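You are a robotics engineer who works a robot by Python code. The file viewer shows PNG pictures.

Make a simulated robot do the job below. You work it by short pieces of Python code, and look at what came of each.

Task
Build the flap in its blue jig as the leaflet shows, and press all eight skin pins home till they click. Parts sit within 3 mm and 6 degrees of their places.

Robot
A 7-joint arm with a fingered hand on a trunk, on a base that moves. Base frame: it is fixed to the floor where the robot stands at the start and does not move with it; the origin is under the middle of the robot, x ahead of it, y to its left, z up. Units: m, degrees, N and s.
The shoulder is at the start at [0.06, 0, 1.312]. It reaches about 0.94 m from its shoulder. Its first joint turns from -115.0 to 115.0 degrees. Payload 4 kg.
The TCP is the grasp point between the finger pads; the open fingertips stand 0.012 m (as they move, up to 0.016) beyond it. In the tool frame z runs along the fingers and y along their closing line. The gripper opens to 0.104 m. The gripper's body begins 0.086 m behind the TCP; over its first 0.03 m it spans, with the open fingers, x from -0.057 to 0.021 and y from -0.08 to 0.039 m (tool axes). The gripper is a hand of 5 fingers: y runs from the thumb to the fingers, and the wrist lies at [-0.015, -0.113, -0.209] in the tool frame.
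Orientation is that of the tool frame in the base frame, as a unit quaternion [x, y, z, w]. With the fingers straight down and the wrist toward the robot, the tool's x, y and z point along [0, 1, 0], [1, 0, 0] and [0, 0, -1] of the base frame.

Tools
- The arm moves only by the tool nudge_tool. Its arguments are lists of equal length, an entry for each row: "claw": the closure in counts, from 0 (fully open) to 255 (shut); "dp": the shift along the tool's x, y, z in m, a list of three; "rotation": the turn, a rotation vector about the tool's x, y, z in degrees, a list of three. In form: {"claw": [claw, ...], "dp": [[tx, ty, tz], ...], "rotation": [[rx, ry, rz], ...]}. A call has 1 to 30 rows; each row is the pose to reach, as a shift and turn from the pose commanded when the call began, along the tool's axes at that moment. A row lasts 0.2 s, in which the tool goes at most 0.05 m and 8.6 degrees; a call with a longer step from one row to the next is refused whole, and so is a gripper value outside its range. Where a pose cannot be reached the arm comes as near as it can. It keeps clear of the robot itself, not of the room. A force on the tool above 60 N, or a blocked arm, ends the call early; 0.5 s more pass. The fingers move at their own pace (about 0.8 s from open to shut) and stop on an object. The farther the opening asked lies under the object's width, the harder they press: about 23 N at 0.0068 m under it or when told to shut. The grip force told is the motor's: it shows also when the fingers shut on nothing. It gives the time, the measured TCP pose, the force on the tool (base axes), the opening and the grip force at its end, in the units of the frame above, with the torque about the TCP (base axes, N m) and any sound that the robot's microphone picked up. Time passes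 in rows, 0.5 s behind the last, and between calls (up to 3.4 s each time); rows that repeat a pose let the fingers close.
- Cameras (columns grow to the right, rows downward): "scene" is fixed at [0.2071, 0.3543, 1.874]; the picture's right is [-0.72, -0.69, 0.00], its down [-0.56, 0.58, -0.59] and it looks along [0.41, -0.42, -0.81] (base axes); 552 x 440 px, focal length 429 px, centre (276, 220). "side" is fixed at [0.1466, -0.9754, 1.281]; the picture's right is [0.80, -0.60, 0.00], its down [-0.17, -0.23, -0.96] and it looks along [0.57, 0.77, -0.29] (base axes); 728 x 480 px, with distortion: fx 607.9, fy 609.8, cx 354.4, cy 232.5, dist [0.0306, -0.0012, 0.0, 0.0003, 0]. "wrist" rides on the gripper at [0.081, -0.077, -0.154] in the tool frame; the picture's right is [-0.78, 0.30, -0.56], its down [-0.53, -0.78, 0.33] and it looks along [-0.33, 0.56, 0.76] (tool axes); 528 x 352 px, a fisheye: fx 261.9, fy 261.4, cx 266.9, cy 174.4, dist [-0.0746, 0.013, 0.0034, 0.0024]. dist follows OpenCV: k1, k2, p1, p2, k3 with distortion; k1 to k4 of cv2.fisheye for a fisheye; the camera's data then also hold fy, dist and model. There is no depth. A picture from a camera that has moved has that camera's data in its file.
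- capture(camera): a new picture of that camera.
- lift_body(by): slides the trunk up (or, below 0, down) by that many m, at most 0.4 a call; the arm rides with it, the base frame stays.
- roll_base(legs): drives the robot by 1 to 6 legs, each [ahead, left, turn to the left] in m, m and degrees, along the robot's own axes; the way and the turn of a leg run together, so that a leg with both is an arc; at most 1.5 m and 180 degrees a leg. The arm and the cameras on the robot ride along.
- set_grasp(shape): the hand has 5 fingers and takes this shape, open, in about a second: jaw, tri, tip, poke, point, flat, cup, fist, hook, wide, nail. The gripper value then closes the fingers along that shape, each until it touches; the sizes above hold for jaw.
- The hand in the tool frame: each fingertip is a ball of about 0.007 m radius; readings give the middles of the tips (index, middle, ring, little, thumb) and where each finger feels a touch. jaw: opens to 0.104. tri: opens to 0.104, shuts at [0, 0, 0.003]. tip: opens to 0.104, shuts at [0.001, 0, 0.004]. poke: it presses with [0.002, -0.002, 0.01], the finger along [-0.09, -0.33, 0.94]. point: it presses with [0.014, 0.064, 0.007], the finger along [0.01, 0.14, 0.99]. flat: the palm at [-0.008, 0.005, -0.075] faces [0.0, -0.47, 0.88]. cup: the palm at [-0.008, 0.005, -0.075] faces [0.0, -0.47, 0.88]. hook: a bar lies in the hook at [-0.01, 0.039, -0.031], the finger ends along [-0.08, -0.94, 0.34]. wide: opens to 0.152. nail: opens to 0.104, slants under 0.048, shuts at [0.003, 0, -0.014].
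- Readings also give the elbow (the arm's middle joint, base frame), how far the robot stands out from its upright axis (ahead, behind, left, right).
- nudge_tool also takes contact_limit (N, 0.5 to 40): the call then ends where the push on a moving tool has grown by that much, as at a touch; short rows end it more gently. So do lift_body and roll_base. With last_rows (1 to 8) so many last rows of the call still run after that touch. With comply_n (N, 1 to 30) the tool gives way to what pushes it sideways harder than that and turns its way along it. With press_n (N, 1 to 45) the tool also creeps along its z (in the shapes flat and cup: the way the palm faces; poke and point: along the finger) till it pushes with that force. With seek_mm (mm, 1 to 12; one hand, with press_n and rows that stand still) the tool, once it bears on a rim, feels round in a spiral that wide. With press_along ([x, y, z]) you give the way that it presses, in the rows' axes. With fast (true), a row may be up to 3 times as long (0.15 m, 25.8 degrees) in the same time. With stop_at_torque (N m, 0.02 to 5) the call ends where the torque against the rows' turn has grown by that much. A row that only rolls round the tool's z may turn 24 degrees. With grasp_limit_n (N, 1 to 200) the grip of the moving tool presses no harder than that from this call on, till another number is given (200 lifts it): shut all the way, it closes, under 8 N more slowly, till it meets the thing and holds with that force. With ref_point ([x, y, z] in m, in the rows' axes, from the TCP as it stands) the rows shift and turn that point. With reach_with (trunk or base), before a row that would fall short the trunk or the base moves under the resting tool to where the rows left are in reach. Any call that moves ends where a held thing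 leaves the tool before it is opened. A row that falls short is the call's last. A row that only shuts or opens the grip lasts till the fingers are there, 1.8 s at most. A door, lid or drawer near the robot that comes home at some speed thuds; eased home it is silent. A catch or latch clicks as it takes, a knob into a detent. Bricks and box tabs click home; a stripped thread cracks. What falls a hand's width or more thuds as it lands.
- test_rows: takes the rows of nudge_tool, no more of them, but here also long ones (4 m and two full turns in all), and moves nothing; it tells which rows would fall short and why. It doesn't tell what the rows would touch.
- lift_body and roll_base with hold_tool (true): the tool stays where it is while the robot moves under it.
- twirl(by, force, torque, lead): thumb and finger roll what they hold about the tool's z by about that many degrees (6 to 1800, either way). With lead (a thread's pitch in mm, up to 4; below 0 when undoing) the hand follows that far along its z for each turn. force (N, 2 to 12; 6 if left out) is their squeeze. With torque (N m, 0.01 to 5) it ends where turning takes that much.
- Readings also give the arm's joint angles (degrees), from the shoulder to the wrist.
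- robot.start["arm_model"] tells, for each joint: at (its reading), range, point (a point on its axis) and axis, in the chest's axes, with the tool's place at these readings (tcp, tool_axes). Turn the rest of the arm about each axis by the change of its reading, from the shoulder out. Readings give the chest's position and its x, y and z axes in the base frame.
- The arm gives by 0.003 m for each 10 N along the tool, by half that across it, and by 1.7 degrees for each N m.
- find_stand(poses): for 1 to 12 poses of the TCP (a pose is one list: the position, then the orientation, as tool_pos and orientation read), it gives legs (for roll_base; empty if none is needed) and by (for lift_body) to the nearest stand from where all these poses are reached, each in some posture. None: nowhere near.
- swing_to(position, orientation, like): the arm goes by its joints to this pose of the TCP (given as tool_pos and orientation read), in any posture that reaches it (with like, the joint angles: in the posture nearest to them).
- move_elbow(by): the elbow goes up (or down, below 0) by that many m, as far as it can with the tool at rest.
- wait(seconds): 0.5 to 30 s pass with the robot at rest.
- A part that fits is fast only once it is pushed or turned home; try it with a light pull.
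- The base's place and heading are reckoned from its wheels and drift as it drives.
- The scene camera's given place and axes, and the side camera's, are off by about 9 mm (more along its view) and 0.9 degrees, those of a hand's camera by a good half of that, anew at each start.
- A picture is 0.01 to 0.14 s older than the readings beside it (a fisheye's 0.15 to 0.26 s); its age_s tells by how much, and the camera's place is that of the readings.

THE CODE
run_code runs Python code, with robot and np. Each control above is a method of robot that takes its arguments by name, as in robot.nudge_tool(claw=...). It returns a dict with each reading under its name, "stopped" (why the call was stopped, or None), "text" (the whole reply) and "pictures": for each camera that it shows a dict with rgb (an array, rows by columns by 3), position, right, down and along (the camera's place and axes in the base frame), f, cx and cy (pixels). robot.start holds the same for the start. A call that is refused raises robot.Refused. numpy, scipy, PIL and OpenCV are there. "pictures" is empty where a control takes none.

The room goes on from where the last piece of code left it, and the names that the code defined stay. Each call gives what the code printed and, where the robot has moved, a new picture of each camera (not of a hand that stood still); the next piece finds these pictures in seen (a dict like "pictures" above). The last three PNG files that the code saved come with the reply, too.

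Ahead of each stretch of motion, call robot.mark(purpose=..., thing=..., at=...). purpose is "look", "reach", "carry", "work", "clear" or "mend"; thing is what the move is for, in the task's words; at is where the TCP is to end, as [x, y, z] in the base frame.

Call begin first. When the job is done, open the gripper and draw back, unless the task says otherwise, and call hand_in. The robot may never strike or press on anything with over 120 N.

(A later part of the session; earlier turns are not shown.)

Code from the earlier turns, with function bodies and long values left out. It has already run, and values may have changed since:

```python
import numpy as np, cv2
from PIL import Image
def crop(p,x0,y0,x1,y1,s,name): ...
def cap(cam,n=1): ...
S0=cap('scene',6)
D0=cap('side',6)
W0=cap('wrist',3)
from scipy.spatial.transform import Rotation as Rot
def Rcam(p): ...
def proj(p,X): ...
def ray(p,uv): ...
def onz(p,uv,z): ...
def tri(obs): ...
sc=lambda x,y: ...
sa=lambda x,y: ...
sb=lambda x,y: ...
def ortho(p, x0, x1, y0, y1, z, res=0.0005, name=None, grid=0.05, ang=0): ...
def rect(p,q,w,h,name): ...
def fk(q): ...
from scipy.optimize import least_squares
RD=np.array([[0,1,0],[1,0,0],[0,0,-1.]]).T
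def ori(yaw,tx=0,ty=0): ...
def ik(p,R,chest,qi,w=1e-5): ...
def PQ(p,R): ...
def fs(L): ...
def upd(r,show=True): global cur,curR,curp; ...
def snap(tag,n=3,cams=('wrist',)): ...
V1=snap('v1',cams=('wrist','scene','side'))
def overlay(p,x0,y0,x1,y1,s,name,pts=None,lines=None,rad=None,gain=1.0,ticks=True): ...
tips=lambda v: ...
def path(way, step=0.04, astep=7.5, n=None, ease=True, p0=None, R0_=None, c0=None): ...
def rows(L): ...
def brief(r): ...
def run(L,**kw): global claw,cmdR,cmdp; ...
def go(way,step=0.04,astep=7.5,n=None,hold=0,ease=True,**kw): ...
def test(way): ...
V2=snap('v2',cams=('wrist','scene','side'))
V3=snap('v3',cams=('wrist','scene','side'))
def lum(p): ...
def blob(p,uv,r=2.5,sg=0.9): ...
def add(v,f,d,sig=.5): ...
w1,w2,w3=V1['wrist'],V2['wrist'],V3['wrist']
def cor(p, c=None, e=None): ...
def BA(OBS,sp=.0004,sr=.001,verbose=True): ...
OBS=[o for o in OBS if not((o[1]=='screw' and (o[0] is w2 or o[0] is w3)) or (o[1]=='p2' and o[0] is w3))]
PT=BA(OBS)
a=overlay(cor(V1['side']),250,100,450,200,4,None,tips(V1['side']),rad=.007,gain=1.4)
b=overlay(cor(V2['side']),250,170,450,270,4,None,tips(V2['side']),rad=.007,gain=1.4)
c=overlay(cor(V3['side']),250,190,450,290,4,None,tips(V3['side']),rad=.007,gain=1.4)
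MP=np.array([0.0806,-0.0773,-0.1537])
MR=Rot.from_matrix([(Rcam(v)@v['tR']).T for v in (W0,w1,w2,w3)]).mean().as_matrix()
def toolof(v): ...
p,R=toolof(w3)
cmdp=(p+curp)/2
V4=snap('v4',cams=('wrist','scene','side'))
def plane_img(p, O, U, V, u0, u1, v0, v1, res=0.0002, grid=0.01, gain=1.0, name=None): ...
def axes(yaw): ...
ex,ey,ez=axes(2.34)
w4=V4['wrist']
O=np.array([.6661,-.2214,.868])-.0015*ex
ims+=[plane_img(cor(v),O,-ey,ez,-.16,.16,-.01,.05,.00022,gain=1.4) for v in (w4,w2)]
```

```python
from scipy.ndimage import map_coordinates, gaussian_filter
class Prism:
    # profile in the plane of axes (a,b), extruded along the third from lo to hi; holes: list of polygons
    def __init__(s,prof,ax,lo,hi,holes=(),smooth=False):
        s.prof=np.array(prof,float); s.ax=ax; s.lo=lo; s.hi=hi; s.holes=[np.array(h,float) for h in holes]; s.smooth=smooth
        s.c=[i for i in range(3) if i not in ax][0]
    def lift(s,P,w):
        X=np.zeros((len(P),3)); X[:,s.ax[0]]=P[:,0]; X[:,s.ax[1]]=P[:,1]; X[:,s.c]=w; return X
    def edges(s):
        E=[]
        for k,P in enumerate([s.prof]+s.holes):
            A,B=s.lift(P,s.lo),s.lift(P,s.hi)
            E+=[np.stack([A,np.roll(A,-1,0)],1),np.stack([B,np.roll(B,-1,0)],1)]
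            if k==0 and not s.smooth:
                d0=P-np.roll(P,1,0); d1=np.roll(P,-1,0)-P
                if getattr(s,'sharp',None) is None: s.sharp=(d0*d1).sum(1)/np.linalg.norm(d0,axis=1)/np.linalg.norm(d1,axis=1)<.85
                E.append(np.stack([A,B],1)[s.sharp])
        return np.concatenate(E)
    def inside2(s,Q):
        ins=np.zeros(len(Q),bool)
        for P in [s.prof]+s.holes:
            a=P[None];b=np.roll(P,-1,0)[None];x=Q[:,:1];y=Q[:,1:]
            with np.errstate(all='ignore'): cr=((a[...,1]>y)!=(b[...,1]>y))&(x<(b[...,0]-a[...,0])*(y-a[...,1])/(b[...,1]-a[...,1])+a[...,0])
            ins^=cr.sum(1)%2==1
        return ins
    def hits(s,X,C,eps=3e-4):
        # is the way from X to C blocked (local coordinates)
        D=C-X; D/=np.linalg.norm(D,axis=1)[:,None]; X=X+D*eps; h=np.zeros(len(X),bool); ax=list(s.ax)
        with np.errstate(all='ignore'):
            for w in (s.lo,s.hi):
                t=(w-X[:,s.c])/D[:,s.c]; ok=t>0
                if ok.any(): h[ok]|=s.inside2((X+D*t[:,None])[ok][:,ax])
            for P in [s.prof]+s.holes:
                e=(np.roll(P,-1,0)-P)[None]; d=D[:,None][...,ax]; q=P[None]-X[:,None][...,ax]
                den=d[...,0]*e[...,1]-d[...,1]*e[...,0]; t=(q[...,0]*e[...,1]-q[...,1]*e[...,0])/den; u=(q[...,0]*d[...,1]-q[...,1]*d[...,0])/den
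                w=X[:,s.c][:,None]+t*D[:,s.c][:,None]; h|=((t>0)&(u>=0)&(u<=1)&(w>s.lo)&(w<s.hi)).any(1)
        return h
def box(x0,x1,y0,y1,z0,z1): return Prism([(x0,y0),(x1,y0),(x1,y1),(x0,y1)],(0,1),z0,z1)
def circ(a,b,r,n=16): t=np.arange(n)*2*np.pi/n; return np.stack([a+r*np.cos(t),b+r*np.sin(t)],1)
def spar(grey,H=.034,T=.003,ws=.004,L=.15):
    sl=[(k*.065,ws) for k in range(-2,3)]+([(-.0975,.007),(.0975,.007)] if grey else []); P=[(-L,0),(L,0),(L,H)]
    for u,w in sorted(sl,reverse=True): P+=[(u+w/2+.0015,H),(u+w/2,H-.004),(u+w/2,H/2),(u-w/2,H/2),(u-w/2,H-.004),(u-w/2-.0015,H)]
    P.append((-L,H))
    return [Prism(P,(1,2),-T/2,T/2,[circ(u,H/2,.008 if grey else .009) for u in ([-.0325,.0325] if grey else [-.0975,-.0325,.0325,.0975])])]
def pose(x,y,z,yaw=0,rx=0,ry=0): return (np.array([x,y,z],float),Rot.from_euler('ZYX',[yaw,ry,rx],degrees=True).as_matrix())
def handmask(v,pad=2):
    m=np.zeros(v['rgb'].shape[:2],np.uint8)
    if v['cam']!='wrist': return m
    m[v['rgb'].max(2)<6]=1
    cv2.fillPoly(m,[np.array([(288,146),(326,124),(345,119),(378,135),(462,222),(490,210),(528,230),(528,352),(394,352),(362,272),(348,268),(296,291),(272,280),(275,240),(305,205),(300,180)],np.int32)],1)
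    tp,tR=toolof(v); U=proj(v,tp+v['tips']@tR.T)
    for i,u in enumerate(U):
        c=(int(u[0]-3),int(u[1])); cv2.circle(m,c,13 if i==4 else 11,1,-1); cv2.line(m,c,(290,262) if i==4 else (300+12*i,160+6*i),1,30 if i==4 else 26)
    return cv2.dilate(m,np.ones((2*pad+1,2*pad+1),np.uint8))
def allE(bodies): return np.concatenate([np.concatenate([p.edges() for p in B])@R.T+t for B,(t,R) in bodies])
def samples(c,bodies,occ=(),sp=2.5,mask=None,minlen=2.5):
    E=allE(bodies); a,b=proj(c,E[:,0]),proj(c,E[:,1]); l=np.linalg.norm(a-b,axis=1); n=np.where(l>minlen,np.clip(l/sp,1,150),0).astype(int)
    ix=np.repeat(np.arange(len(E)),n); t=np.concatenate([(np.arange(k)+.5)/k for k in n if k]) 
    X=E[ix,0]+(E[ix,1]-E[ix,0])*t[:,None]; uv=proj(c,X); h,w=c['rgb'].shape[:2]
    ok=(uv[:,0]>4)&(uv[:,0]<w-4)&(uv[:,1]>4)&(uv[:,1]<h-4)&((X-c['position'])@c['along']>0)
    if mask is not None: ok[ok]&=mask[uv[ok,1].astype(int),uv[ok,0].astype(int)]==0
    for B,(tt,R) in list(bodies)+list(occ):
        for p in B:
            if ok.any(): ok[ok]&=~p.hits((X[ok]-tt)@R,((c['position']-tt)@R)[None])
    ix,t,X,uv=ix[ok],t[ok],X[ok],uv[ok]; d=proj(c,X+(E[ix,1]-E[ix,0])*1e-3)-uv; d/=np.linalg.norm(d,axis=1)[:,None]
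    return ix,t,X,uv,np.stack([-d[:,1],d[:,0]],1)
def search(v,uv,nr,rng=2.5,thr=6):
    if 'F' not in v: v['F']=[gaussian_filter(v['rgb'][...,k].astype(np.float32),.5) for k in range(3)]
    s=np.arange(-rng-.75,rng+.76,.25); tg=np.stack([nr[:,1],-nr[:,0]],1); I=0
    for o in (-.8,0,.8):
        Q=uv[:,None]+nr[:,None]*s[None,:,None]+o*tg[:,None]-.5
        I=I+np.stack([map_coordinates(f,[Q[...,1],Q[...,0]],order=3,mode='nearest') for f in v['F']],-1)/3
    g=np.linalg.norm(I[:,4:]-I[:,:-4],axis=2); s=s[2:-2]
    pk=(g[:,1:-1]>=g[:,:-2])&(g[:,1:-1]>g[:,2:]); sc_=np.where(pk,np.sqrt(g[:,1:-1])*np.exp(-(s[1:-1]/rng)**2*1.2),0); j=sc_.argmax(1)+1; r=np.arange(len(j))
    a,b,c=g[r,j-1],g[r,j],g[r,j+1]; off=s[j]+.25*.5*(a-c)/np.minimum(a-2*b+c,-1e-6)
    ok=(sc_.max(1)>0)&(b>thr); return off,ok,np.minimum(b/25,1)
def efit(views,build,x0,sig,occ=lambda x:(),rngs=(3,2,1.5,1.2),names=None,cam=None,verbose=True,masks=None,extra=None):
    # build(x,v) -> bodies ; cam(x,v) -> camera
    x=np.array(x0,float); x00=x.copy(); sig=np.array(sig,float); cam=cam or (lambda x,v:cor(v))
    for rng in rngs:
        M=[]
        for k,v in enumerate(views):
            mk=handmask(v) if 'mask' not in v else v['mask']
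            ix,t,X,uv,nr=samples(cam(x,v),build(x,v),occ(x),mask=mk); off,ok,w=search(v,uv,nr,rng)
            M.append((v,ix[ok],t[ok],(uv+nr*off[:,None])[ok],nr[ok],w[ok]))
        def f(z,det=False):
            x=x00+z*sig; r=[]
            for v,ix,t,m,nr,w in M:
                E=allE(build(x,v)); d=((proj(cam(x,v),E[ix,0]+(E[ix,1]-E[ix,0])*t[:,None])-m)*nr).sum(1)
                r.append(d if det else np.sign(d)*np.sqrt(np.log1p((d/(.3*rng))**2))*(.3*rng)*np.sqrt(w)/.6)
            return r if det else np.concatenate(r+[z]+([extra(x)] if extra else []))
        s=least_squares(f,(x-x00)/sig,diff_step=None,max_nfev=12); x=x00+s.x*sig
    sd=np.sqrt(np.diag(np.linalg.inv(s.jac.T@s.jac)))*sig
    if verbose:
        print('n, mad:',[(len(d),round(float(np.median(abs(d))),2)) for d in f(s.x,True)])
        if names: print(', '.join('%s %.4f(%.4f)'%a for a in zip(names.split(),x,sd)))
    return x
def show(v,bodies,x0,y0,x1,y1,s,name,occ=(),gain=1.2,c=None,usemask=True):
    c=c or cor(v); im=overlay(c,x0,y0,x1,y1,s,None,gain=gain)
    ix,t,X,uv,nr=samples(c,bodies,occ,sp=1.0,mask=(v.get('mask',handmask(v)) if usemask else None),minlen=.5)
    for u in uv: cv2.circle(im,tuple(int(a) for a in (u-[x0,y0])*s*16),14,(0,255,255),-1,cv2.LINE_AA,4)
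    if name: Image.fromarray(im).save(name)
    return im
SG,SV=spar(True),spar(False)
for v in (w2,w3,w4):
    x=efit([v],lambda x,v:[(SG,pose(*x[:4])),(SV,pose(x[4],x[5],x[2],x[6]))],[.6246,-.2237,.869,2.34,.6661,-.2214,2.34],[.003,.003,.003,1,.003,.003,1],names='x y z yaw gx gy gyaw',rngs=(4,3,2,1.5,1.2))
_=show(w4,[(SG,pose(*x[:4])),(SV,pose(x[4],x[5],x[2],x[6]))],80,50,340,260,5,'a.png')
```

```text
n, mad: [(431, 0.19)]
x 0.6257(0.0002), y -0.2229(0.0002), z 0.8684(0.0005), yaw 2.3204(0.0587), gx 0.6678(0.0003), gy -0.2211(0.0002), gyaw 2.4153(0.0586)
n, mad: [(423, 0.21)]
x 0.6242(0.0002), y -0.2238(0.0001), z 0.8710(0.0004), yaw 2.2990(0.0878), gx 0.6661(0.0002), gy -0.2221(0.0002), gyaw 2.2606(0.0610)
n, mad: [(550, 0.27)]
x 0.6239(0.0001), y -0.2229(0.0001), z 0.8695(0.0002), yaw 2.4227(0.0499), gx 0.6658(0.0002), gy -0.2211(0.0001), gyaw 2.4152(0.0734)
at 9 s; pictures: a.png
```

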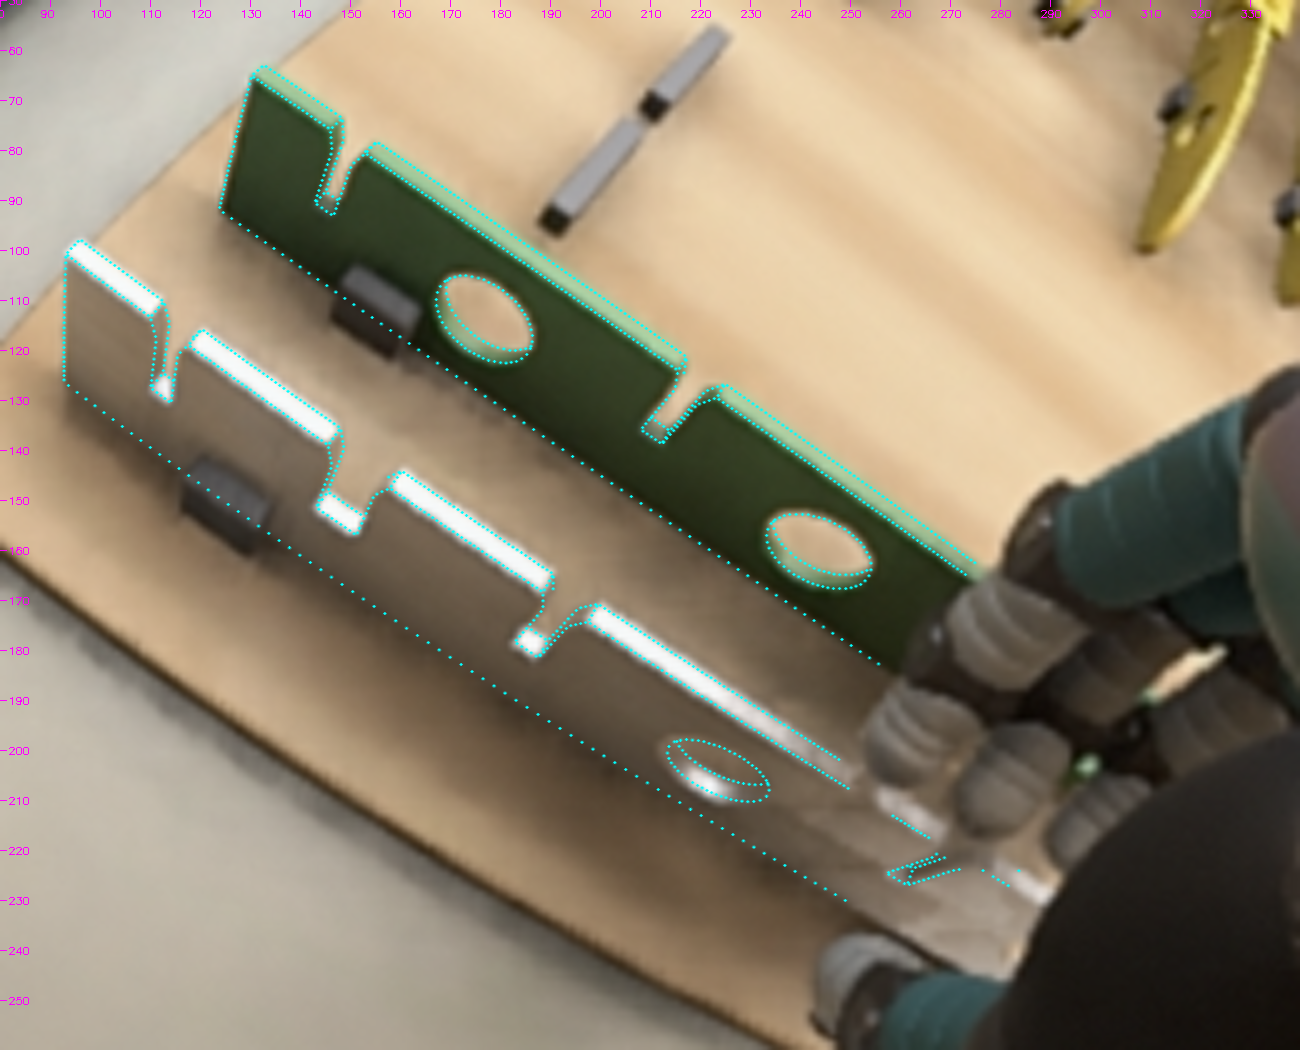

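```python
go([(cmdp+[.0015,0,0],None,255)],n=2,hold=2)
print(cur['fingertips'])
V5=snap('v5',cams=('wrist','scene','side')); w5=V5['wrist']
def inhand(v,t,R):
    tp,tR=toolof(v); return tR.T@(t-tp), np.degrees(Rot.from_matrix(tR.T@R@RD.T).as_rotvec())
x=efit([w5],lambda x,v:[(SG,pose(*x[:6])),(SV,pose(x[6],x[7],.869,x[8]))],[.6239,-.2229,.869,2.34,0,0,.6661,-.2214,2.34],[.003,.003,.003,1,1,3,.003,.003,1],names='x y z yaw rx ry gx gy gyaw',rngs=(4,3,2,1.5,1.2))
print(toolof(w5)[0],inhand(w5,*pose(*x[:6])))
_=show(w5,[(SG,pose(*x[:6])),(SV,pose(x[6],x[7],.869,x[8]))],80,50,340,290,5,'a.png')
```

```text
t 11.0 pos [ 0.6245 -0.2211  0.9007] pos-cmd mm [-2.8 -0.6  0.7] rot-cmd [-0.16 -0.17  0.73] F [1.4, 0.2, -0.3] T [-0.01, 0.0, 0.2] open 0.0033 grip 23.4 q [86.4, 100.6, 52.1, 126.0, 19.5, -46.9, -112.0] stopped None
   > mean force: [1.43, 0.31, 0.15]
   > touch: [[0.0055, 0.0026, 0.0035], [-0.0113, 0.0031, 0.0045], [-0.0283, 0.0016, 0.0013], -, [0.0001, -0.0002, 0.0009]]
   > joints allow a turn about the tool's z of: [20.0, -230.0]
[[0.0049, 0.0069, 0.0026], [-0.011, 0.007, 0.0042], [-0.0281, 0.0075, 0.0002], [-0.043, 0.005, -0.013], [-0.0003, -0.0049, 0.0014]]
n, mad: [(542, 0.28)]
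x 0.6237(0.0002), y -0.2235(0.0001), z 0.8700(0.0004), yaw 2.3277(0.0744), rx 0.1709(0.1895), ry -1.7771(0.2187), gx 0.6663(0.0001), gy -0.2213(0.0001), gyaw 2.3794(0.0792)
[ 0.624  -0.2221  0.9004] (array([-0.0013, -0.0005,  0.0304]), array([-1.5907,  0.3448,  0.7123]))
at 11 s; pictures: scene, wrist, side, a.png
```

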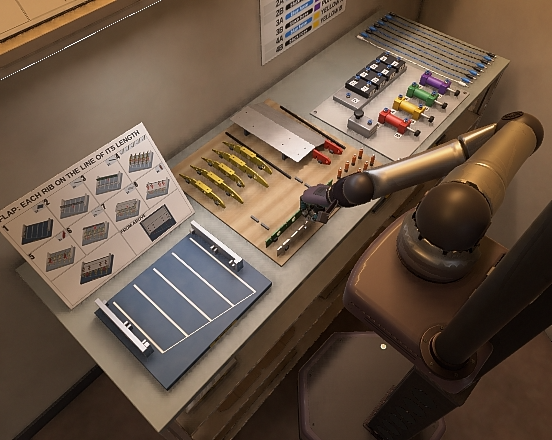

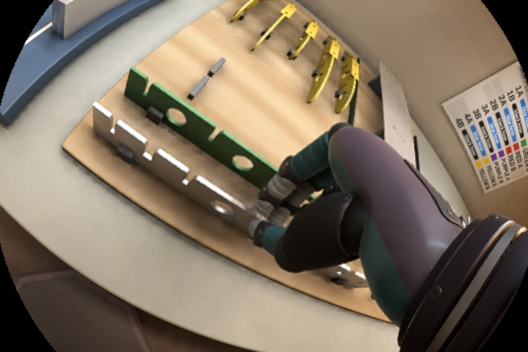

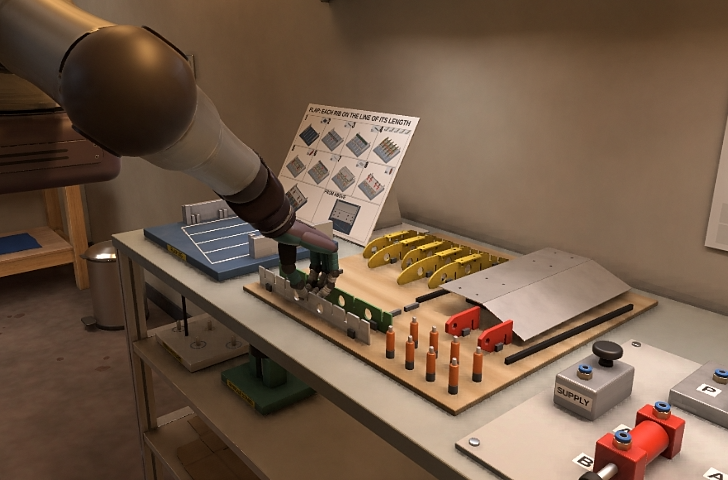

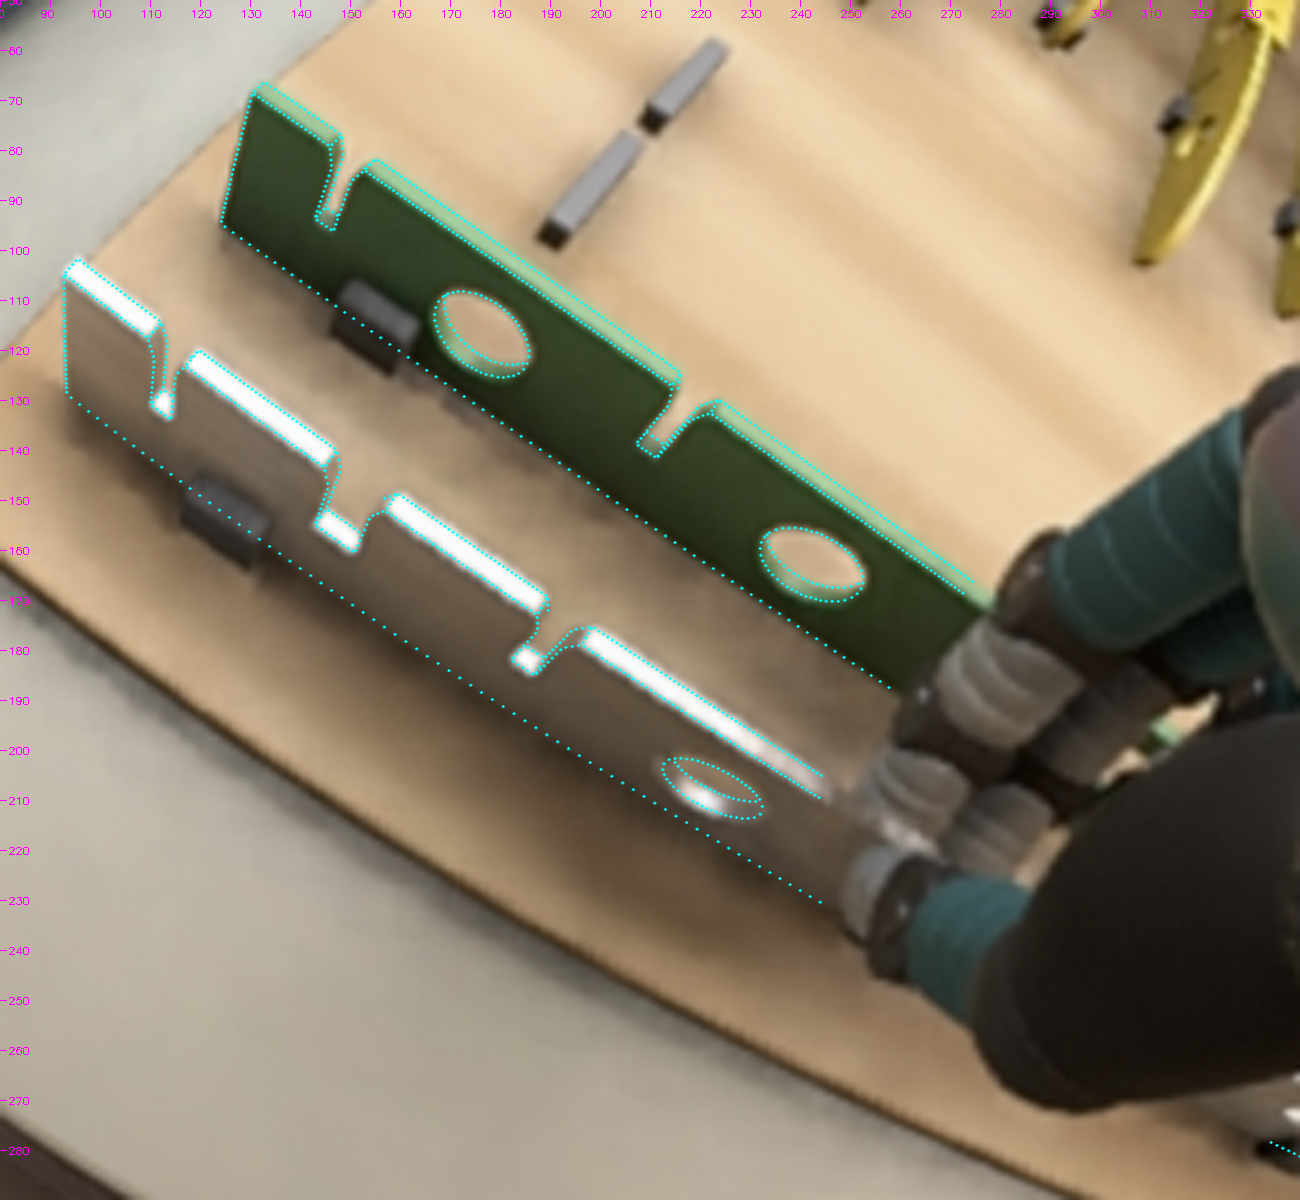

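```python
JO=np.array([0.714,0.180,0.8825]); jx,jy,jz=axes(2.6)
a=plane_img(cor(S0),JO+[0,0,.022],-jy,jx,-.19,.19,-.09,.15,.0003)
b=plane_img(cor(D0),JO+.150*jy,jx,jz,-.09,.15,-.01,.06,.00019,gain=1.3)[:,:1263]
a=a[:,:1263]
Image.fromarray(np.vstack([a,b])).save('a.png')
overlay(cor(S0),85,285,170,370,12,'b.png',gain=1.3)
overlay(cor(D0),175,185,265,235,14,'c.png',gain=1.3)
```

```text
at 11 s; pictures: a.png, b.png, c.png
```

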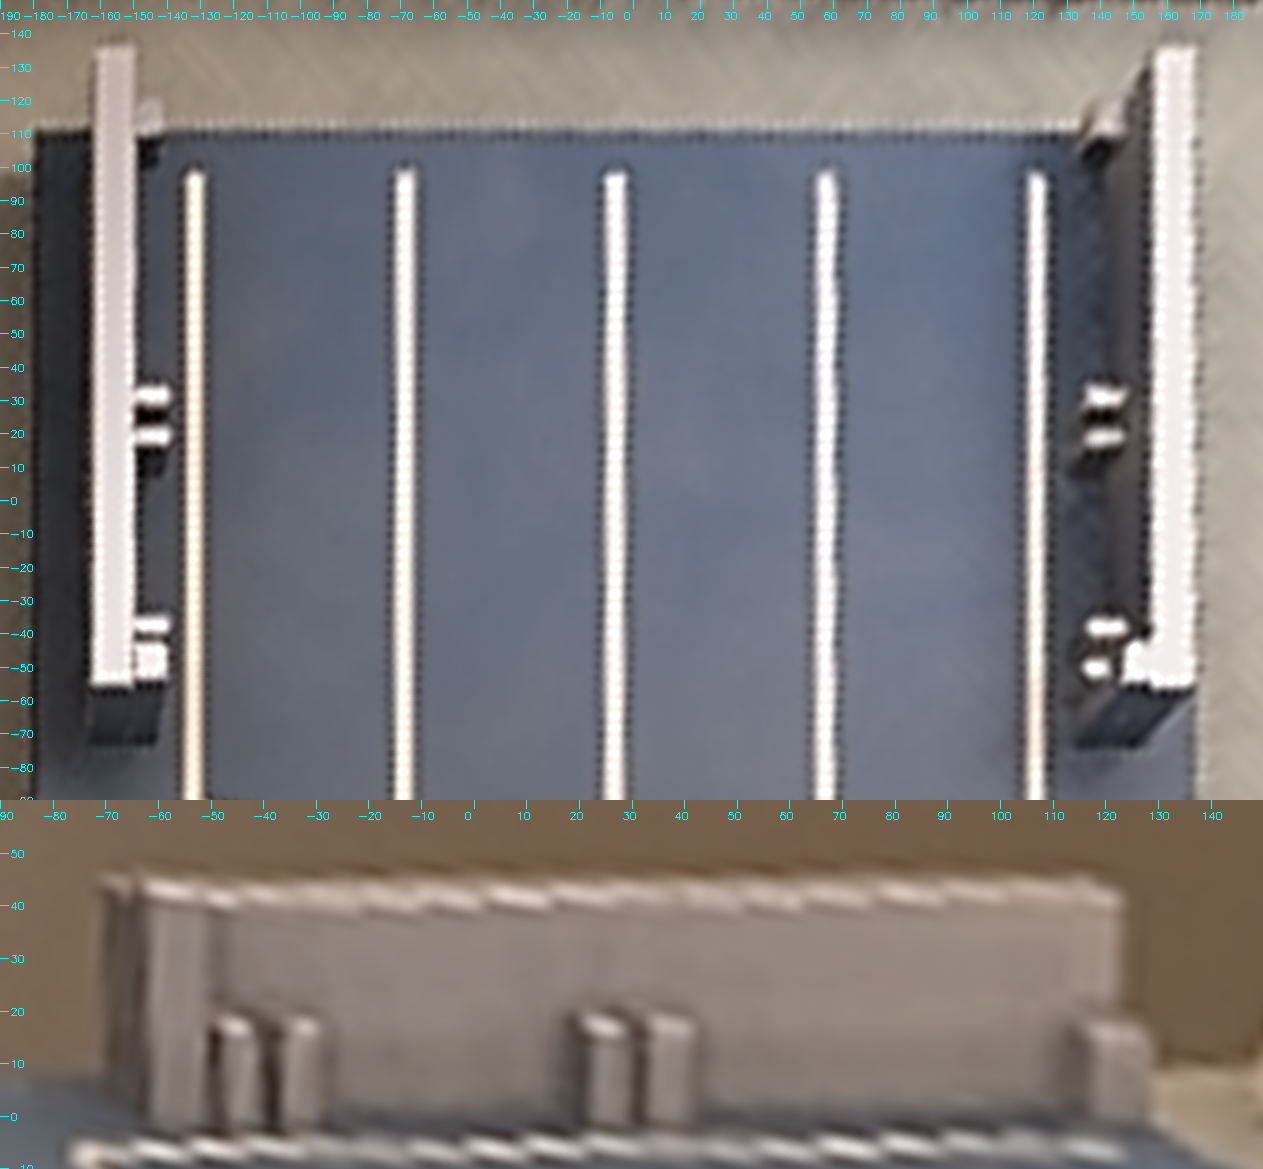

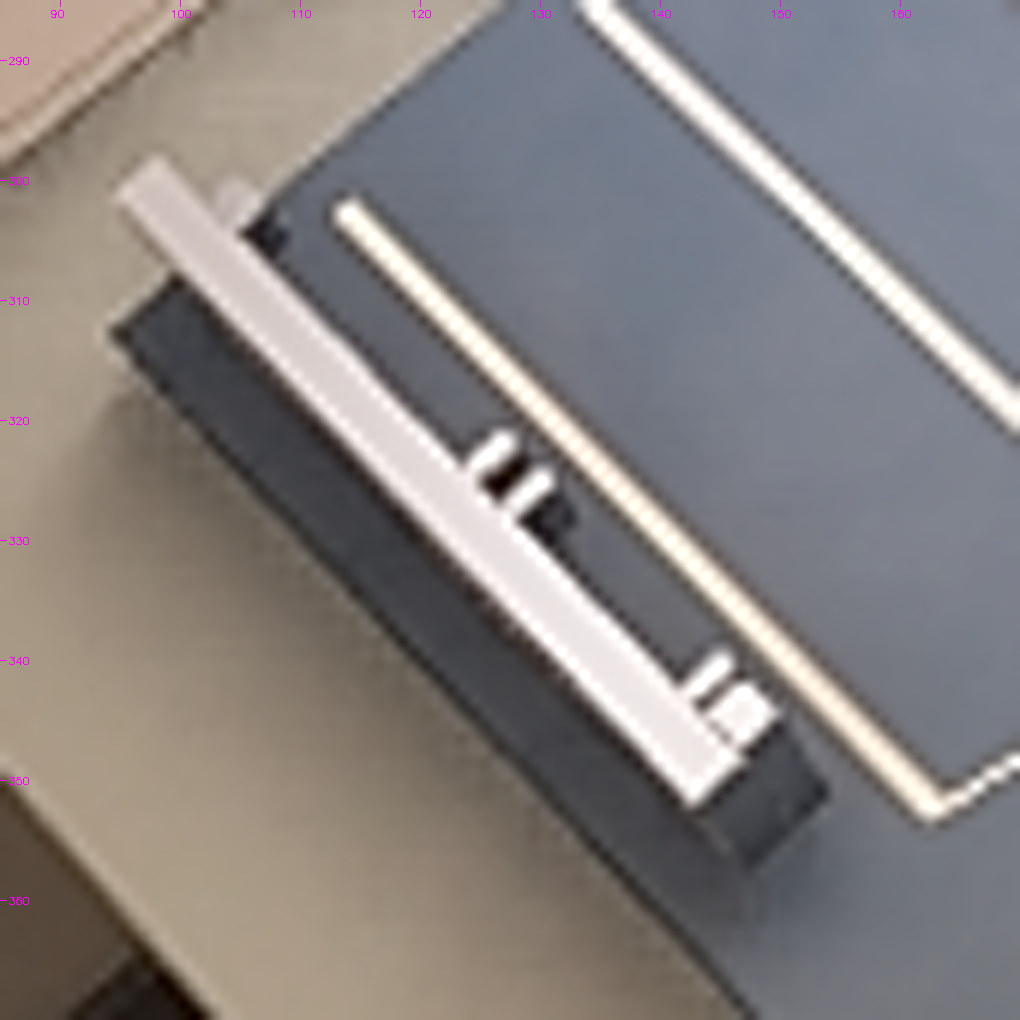

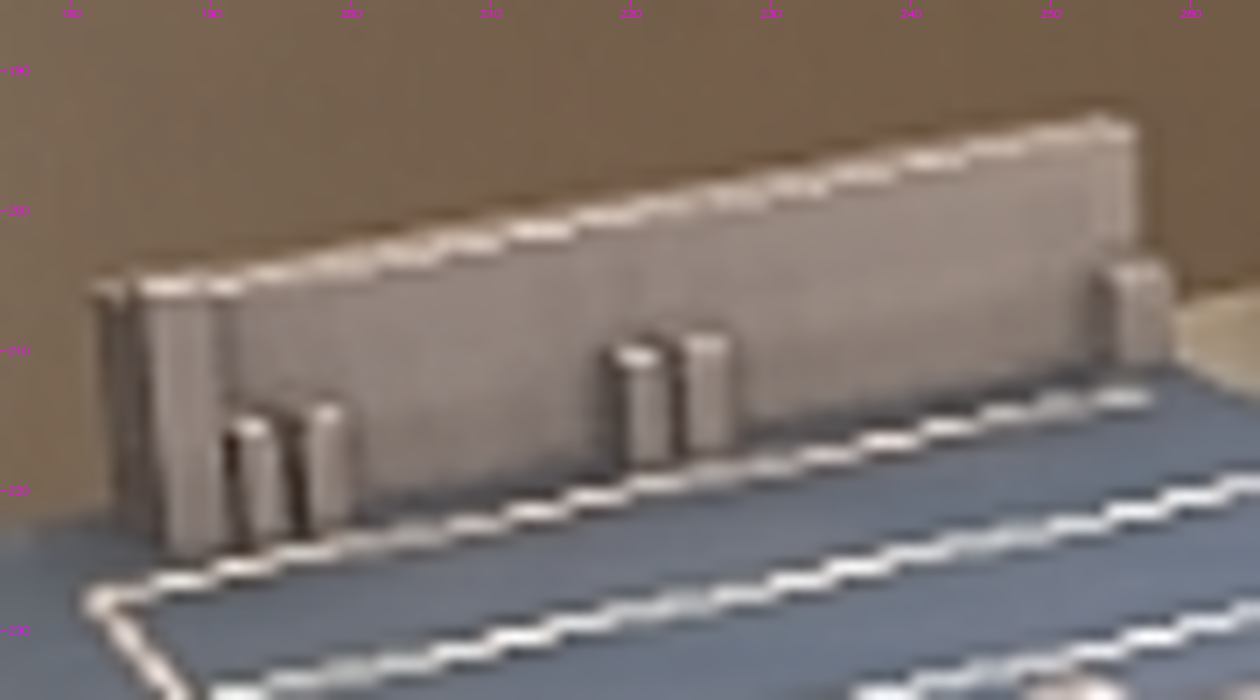

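```python
p0=cmdp.copy()
way=[(p0+[0,0,.02],None,255),(p0+[0,0,.05],None),(p0+[.01,.06,.085],None),([.672,.12,.985],ori(2.6)),([.674,.180,.972],None)]
test(way)
robot.mark(purpose='carry',thing='grey front spar',at=[0.672,0.179,0.914])
L=path([way[0]],step=.008,ease=False)
L+=path(way[1:],p0=L[-1][0],R0_=L[-1][1],step=.04)
run(L+[L[-1]]*2)
V6=snap('v6',cams=('wrist','scene','side')); w6=V6['wrist']; print(toolof(w6)[0],cur['fingertips'])
overlay(cor(w6),0,0,400,300,3.4,'a.png',gain=1.1)
```

```text
every row is in reach
fingertips at the last pose, as now bent (base frame): [[0.676, 0.185, 0.967], [0.676, 0.169, 0.966], [0.677, 0.152, 0.969], [0.677, 0.137, 0.982], [0.664, 0.18, 0.969]]
t 15.7 pos [0.669  0.1801 0.9694] pos-cmd mm [-5.   0.1 -2.6] rot-cmd [-0.08 -0.24  0.48] F [0.1, -0.8, -0.7] T [0.0, 0.01, -0.03] open 0.003 grip 23.0 q [7.6, 110.4, 83.3, 105.0, 31.4, -92.6, -85.0] stopped None
   > mean force: [0.15, 0.17, -0.96]
   > touch: [[0.0037, 0.005, 0.0019], [-0.0097, 0.0024, 0.0033], [-0.0255, -0.0027, -0.0001], -, [-0.0025, 0.0011, 0.0018]]
   > joints allow a turn about the tool's z of: [280.0, -70.0]
[0.669  0.18   0.9696] [[0.002, 0.0084, 0.0029], [-0.0105, 0.0065, 0.004], [-0.0276, 0.0039, 0.0014], [-0.043, 0.0068, -0.012], [-0.0012, -0.0039, -0.0002]]
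at 16 s; pictures: scene, wrist, side, a.png
```

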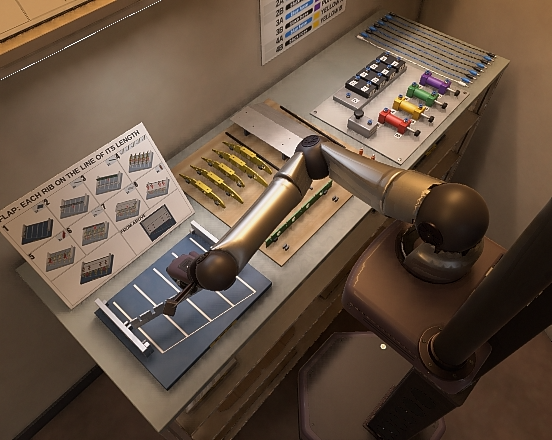

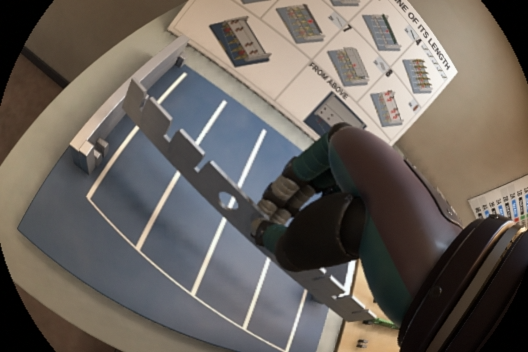

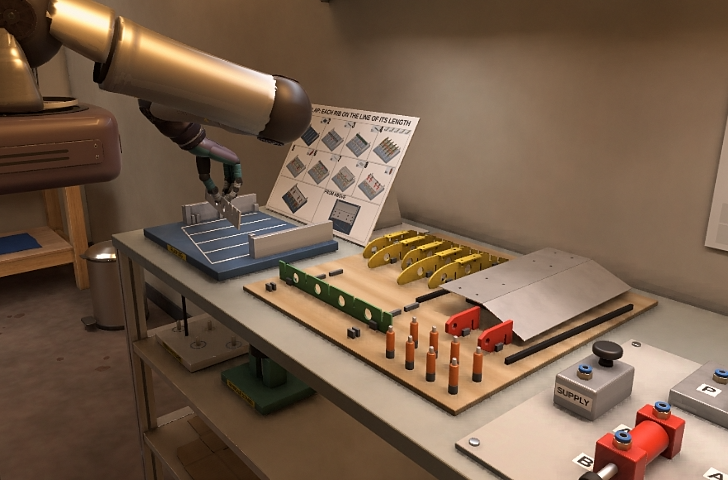

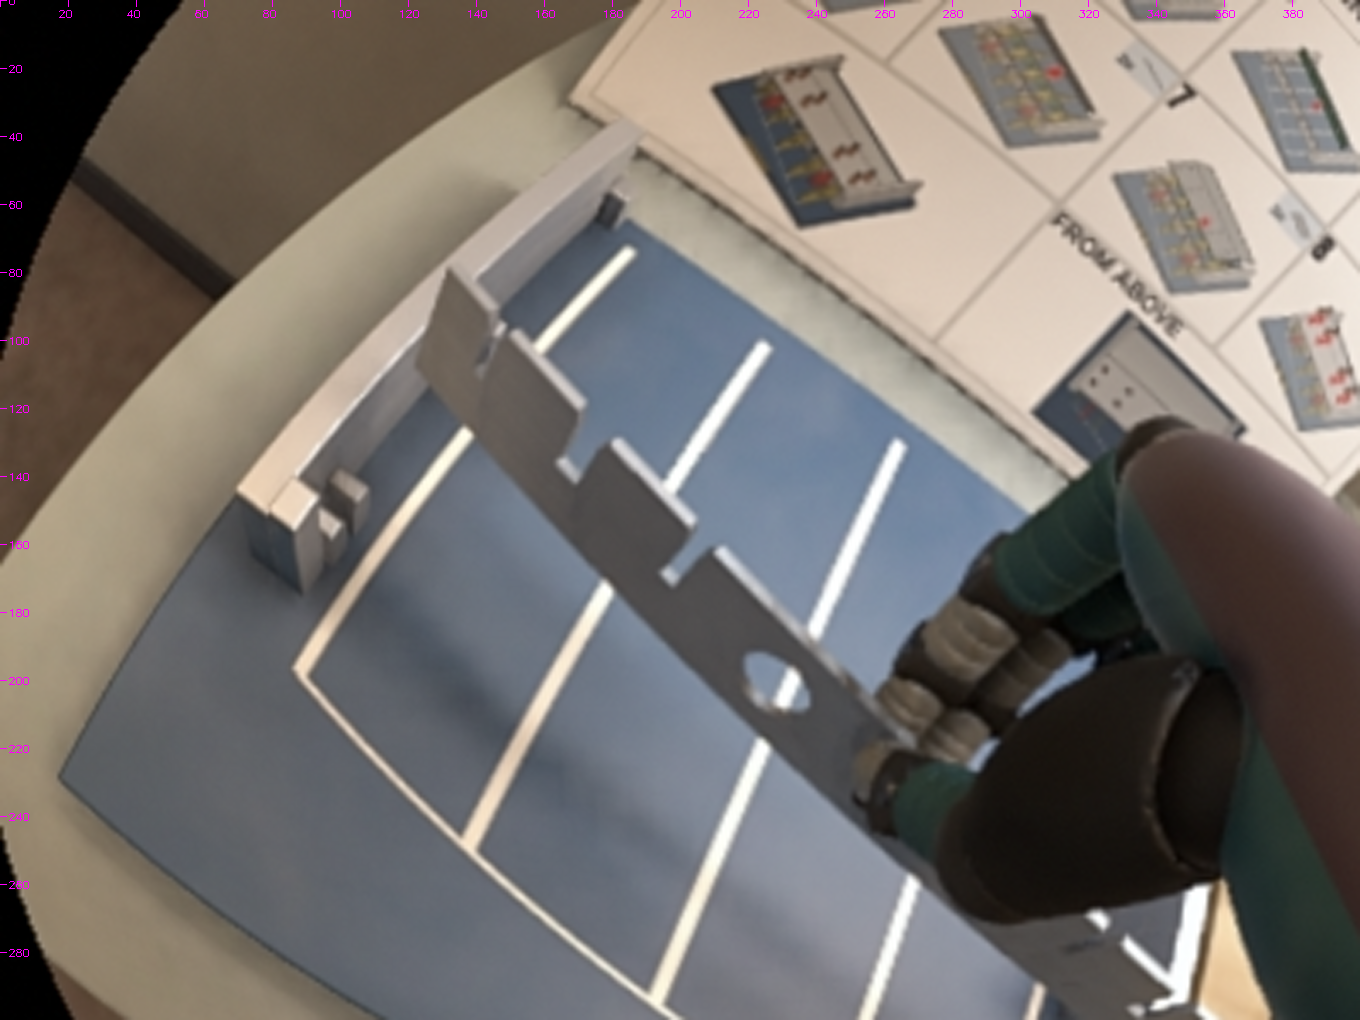

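```python
print(cur['elbow'])
# jig frame: origin on the plate's top, in the middle of the front slot; x to the back, y to the left
JD=dict(gap=.069,W=.151,wt=.012,wh=.042,xf=-.020,xb=.167,ph=.020,py=.140,pw=.010,sw=.002,fx=-.010,fy=.141,bx=.159,lb=.152,l3=-.067,dl=.014,px0=-.118,px1=.164,pyy=.177,lw=.0025,cf=.002)
def jig(d=None):
    d=d or JD; g=type('o',(),d); B=[box(g.px0,g.px1,-g.pyy,g.pyy,-.016,0)]
    for s in (1,-1):
        B.append(Prism([(s*g.W,0),(s*(g.W+g.wt),0),(s*(g.W+g.wt),g.wh),(s*g.W,g.wh)],(1,2),g.xf,g.xb))
        lo,hi=sorted((s*g.py,s*g.W))
        for x in (0,g.gap):
            for k in (1,-1): B.append(Prism([(x+k*g.sw,0),(x+k*(g.sw+.006),0),(x+k*(g.sw+.006),g.ph),(x+k*(g.sw+g.cf),g.ph),(x+k*g.sw,g.ph-.004)],(0,2),lo,hi))
        lo,hi=sorted((s*g.fy,s*g.W)); B.append(box(g.xf,g.fx,lo,hi,0,g.wh)); B.append(box(g.bx,g.bx+.008,lo,hi,0,.018))
    for k in range(-2,3): B.append(box(g.l3+k*g.dl*.8,g.lb,k*.065-g.lw,k*.065+g.lw,0,.0002))
    return B
JG=jig(); JX=[.6705,.178,.8825,2.6]
def fitpts(v,pairs,x0):
    c=cor(v); A=np.array([a for a,b in pairs]); U=np.array([b for a,b in pairs])
    def f(x): t,R=pose(*x); return (proj(c,A@R.T+t)-U).ravel()
    s=least_squares(f,x0,x_scale=[.001]*3+[1]*(len(x0)-3)); print('pts res',np.round(s.fun,1)); return s.x
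x=fitpts(w6,[((-.0015,.15,.034),(447/3.4,268/3.4)),((-.0015,.15,0),(415/3.4,365/3.4)),((-.0015,.0325,.017),(777/3.4,682/3.4)),((0,.065,.017),(671/3.4,576/3.4)),((0,.0975,.017),(569/3.4,470/3.4)),((0,-.15,.034),(378,317))],[.67,.18,.94,-10,0,0])
print(x)
xs=efit([w6],lambda x,v:[(SG,pose(*x))],x,[.003]*3+[3]*3,names='x y z yaw rx ry',rngs=(3,2,1.5,1.2))
xj=efit([w6],lambda x,v:[(JG,pose(*x))],JX,[.003]*3+[1],occ=lambda x:[(SG,pose(*xs))],names='x y z yaw',rngs=(4,3,2,1.5,1.2))
print(inhand(w6,*pose(*xs)))
_=show(w6,[(SG,pose(*xs)),(JG,pose(*xj))],0,20,400,352,3.3,'a.png')
_=show(w6,[(SG,pose(*xs)),(JG,pose(*xj))],60,90,160,180,12,'b.png')
overlay(w6,200,0,470,150,5,'c.png',gain=1)
```

```text
[0.606, -0.1878, 1.1822]
pts res [-0.2 -0.1 -0.   0.2 -0.6  0.8  0.2 -0.5  0.6 -0.3  0.1 -0.2]
[  0.6642   0.1773   0.9409 -12.4165  -2.1451   7.5903]
n, mad: [(369, 0.16)]
x 0.6635(0.0001), y 0.1775(0.0001), z 0.9400(0.0002), yaw -12.4510(0.0803), rx -1.5672(0.1129), ry 9.1122(0.1708)
n, mad: [(853, 0.48)]
x 0.6729(0.0001), y 0.1814(0.0001), z 0.8853(0.0001), yaw 2.9635(0.0372)
(array([-0.0023, -0.0058,  0.0296]), array([ 9.6155, -0.3591, 15.3987]))
at 16 s; pictures: a.png, b.png, c.png
```

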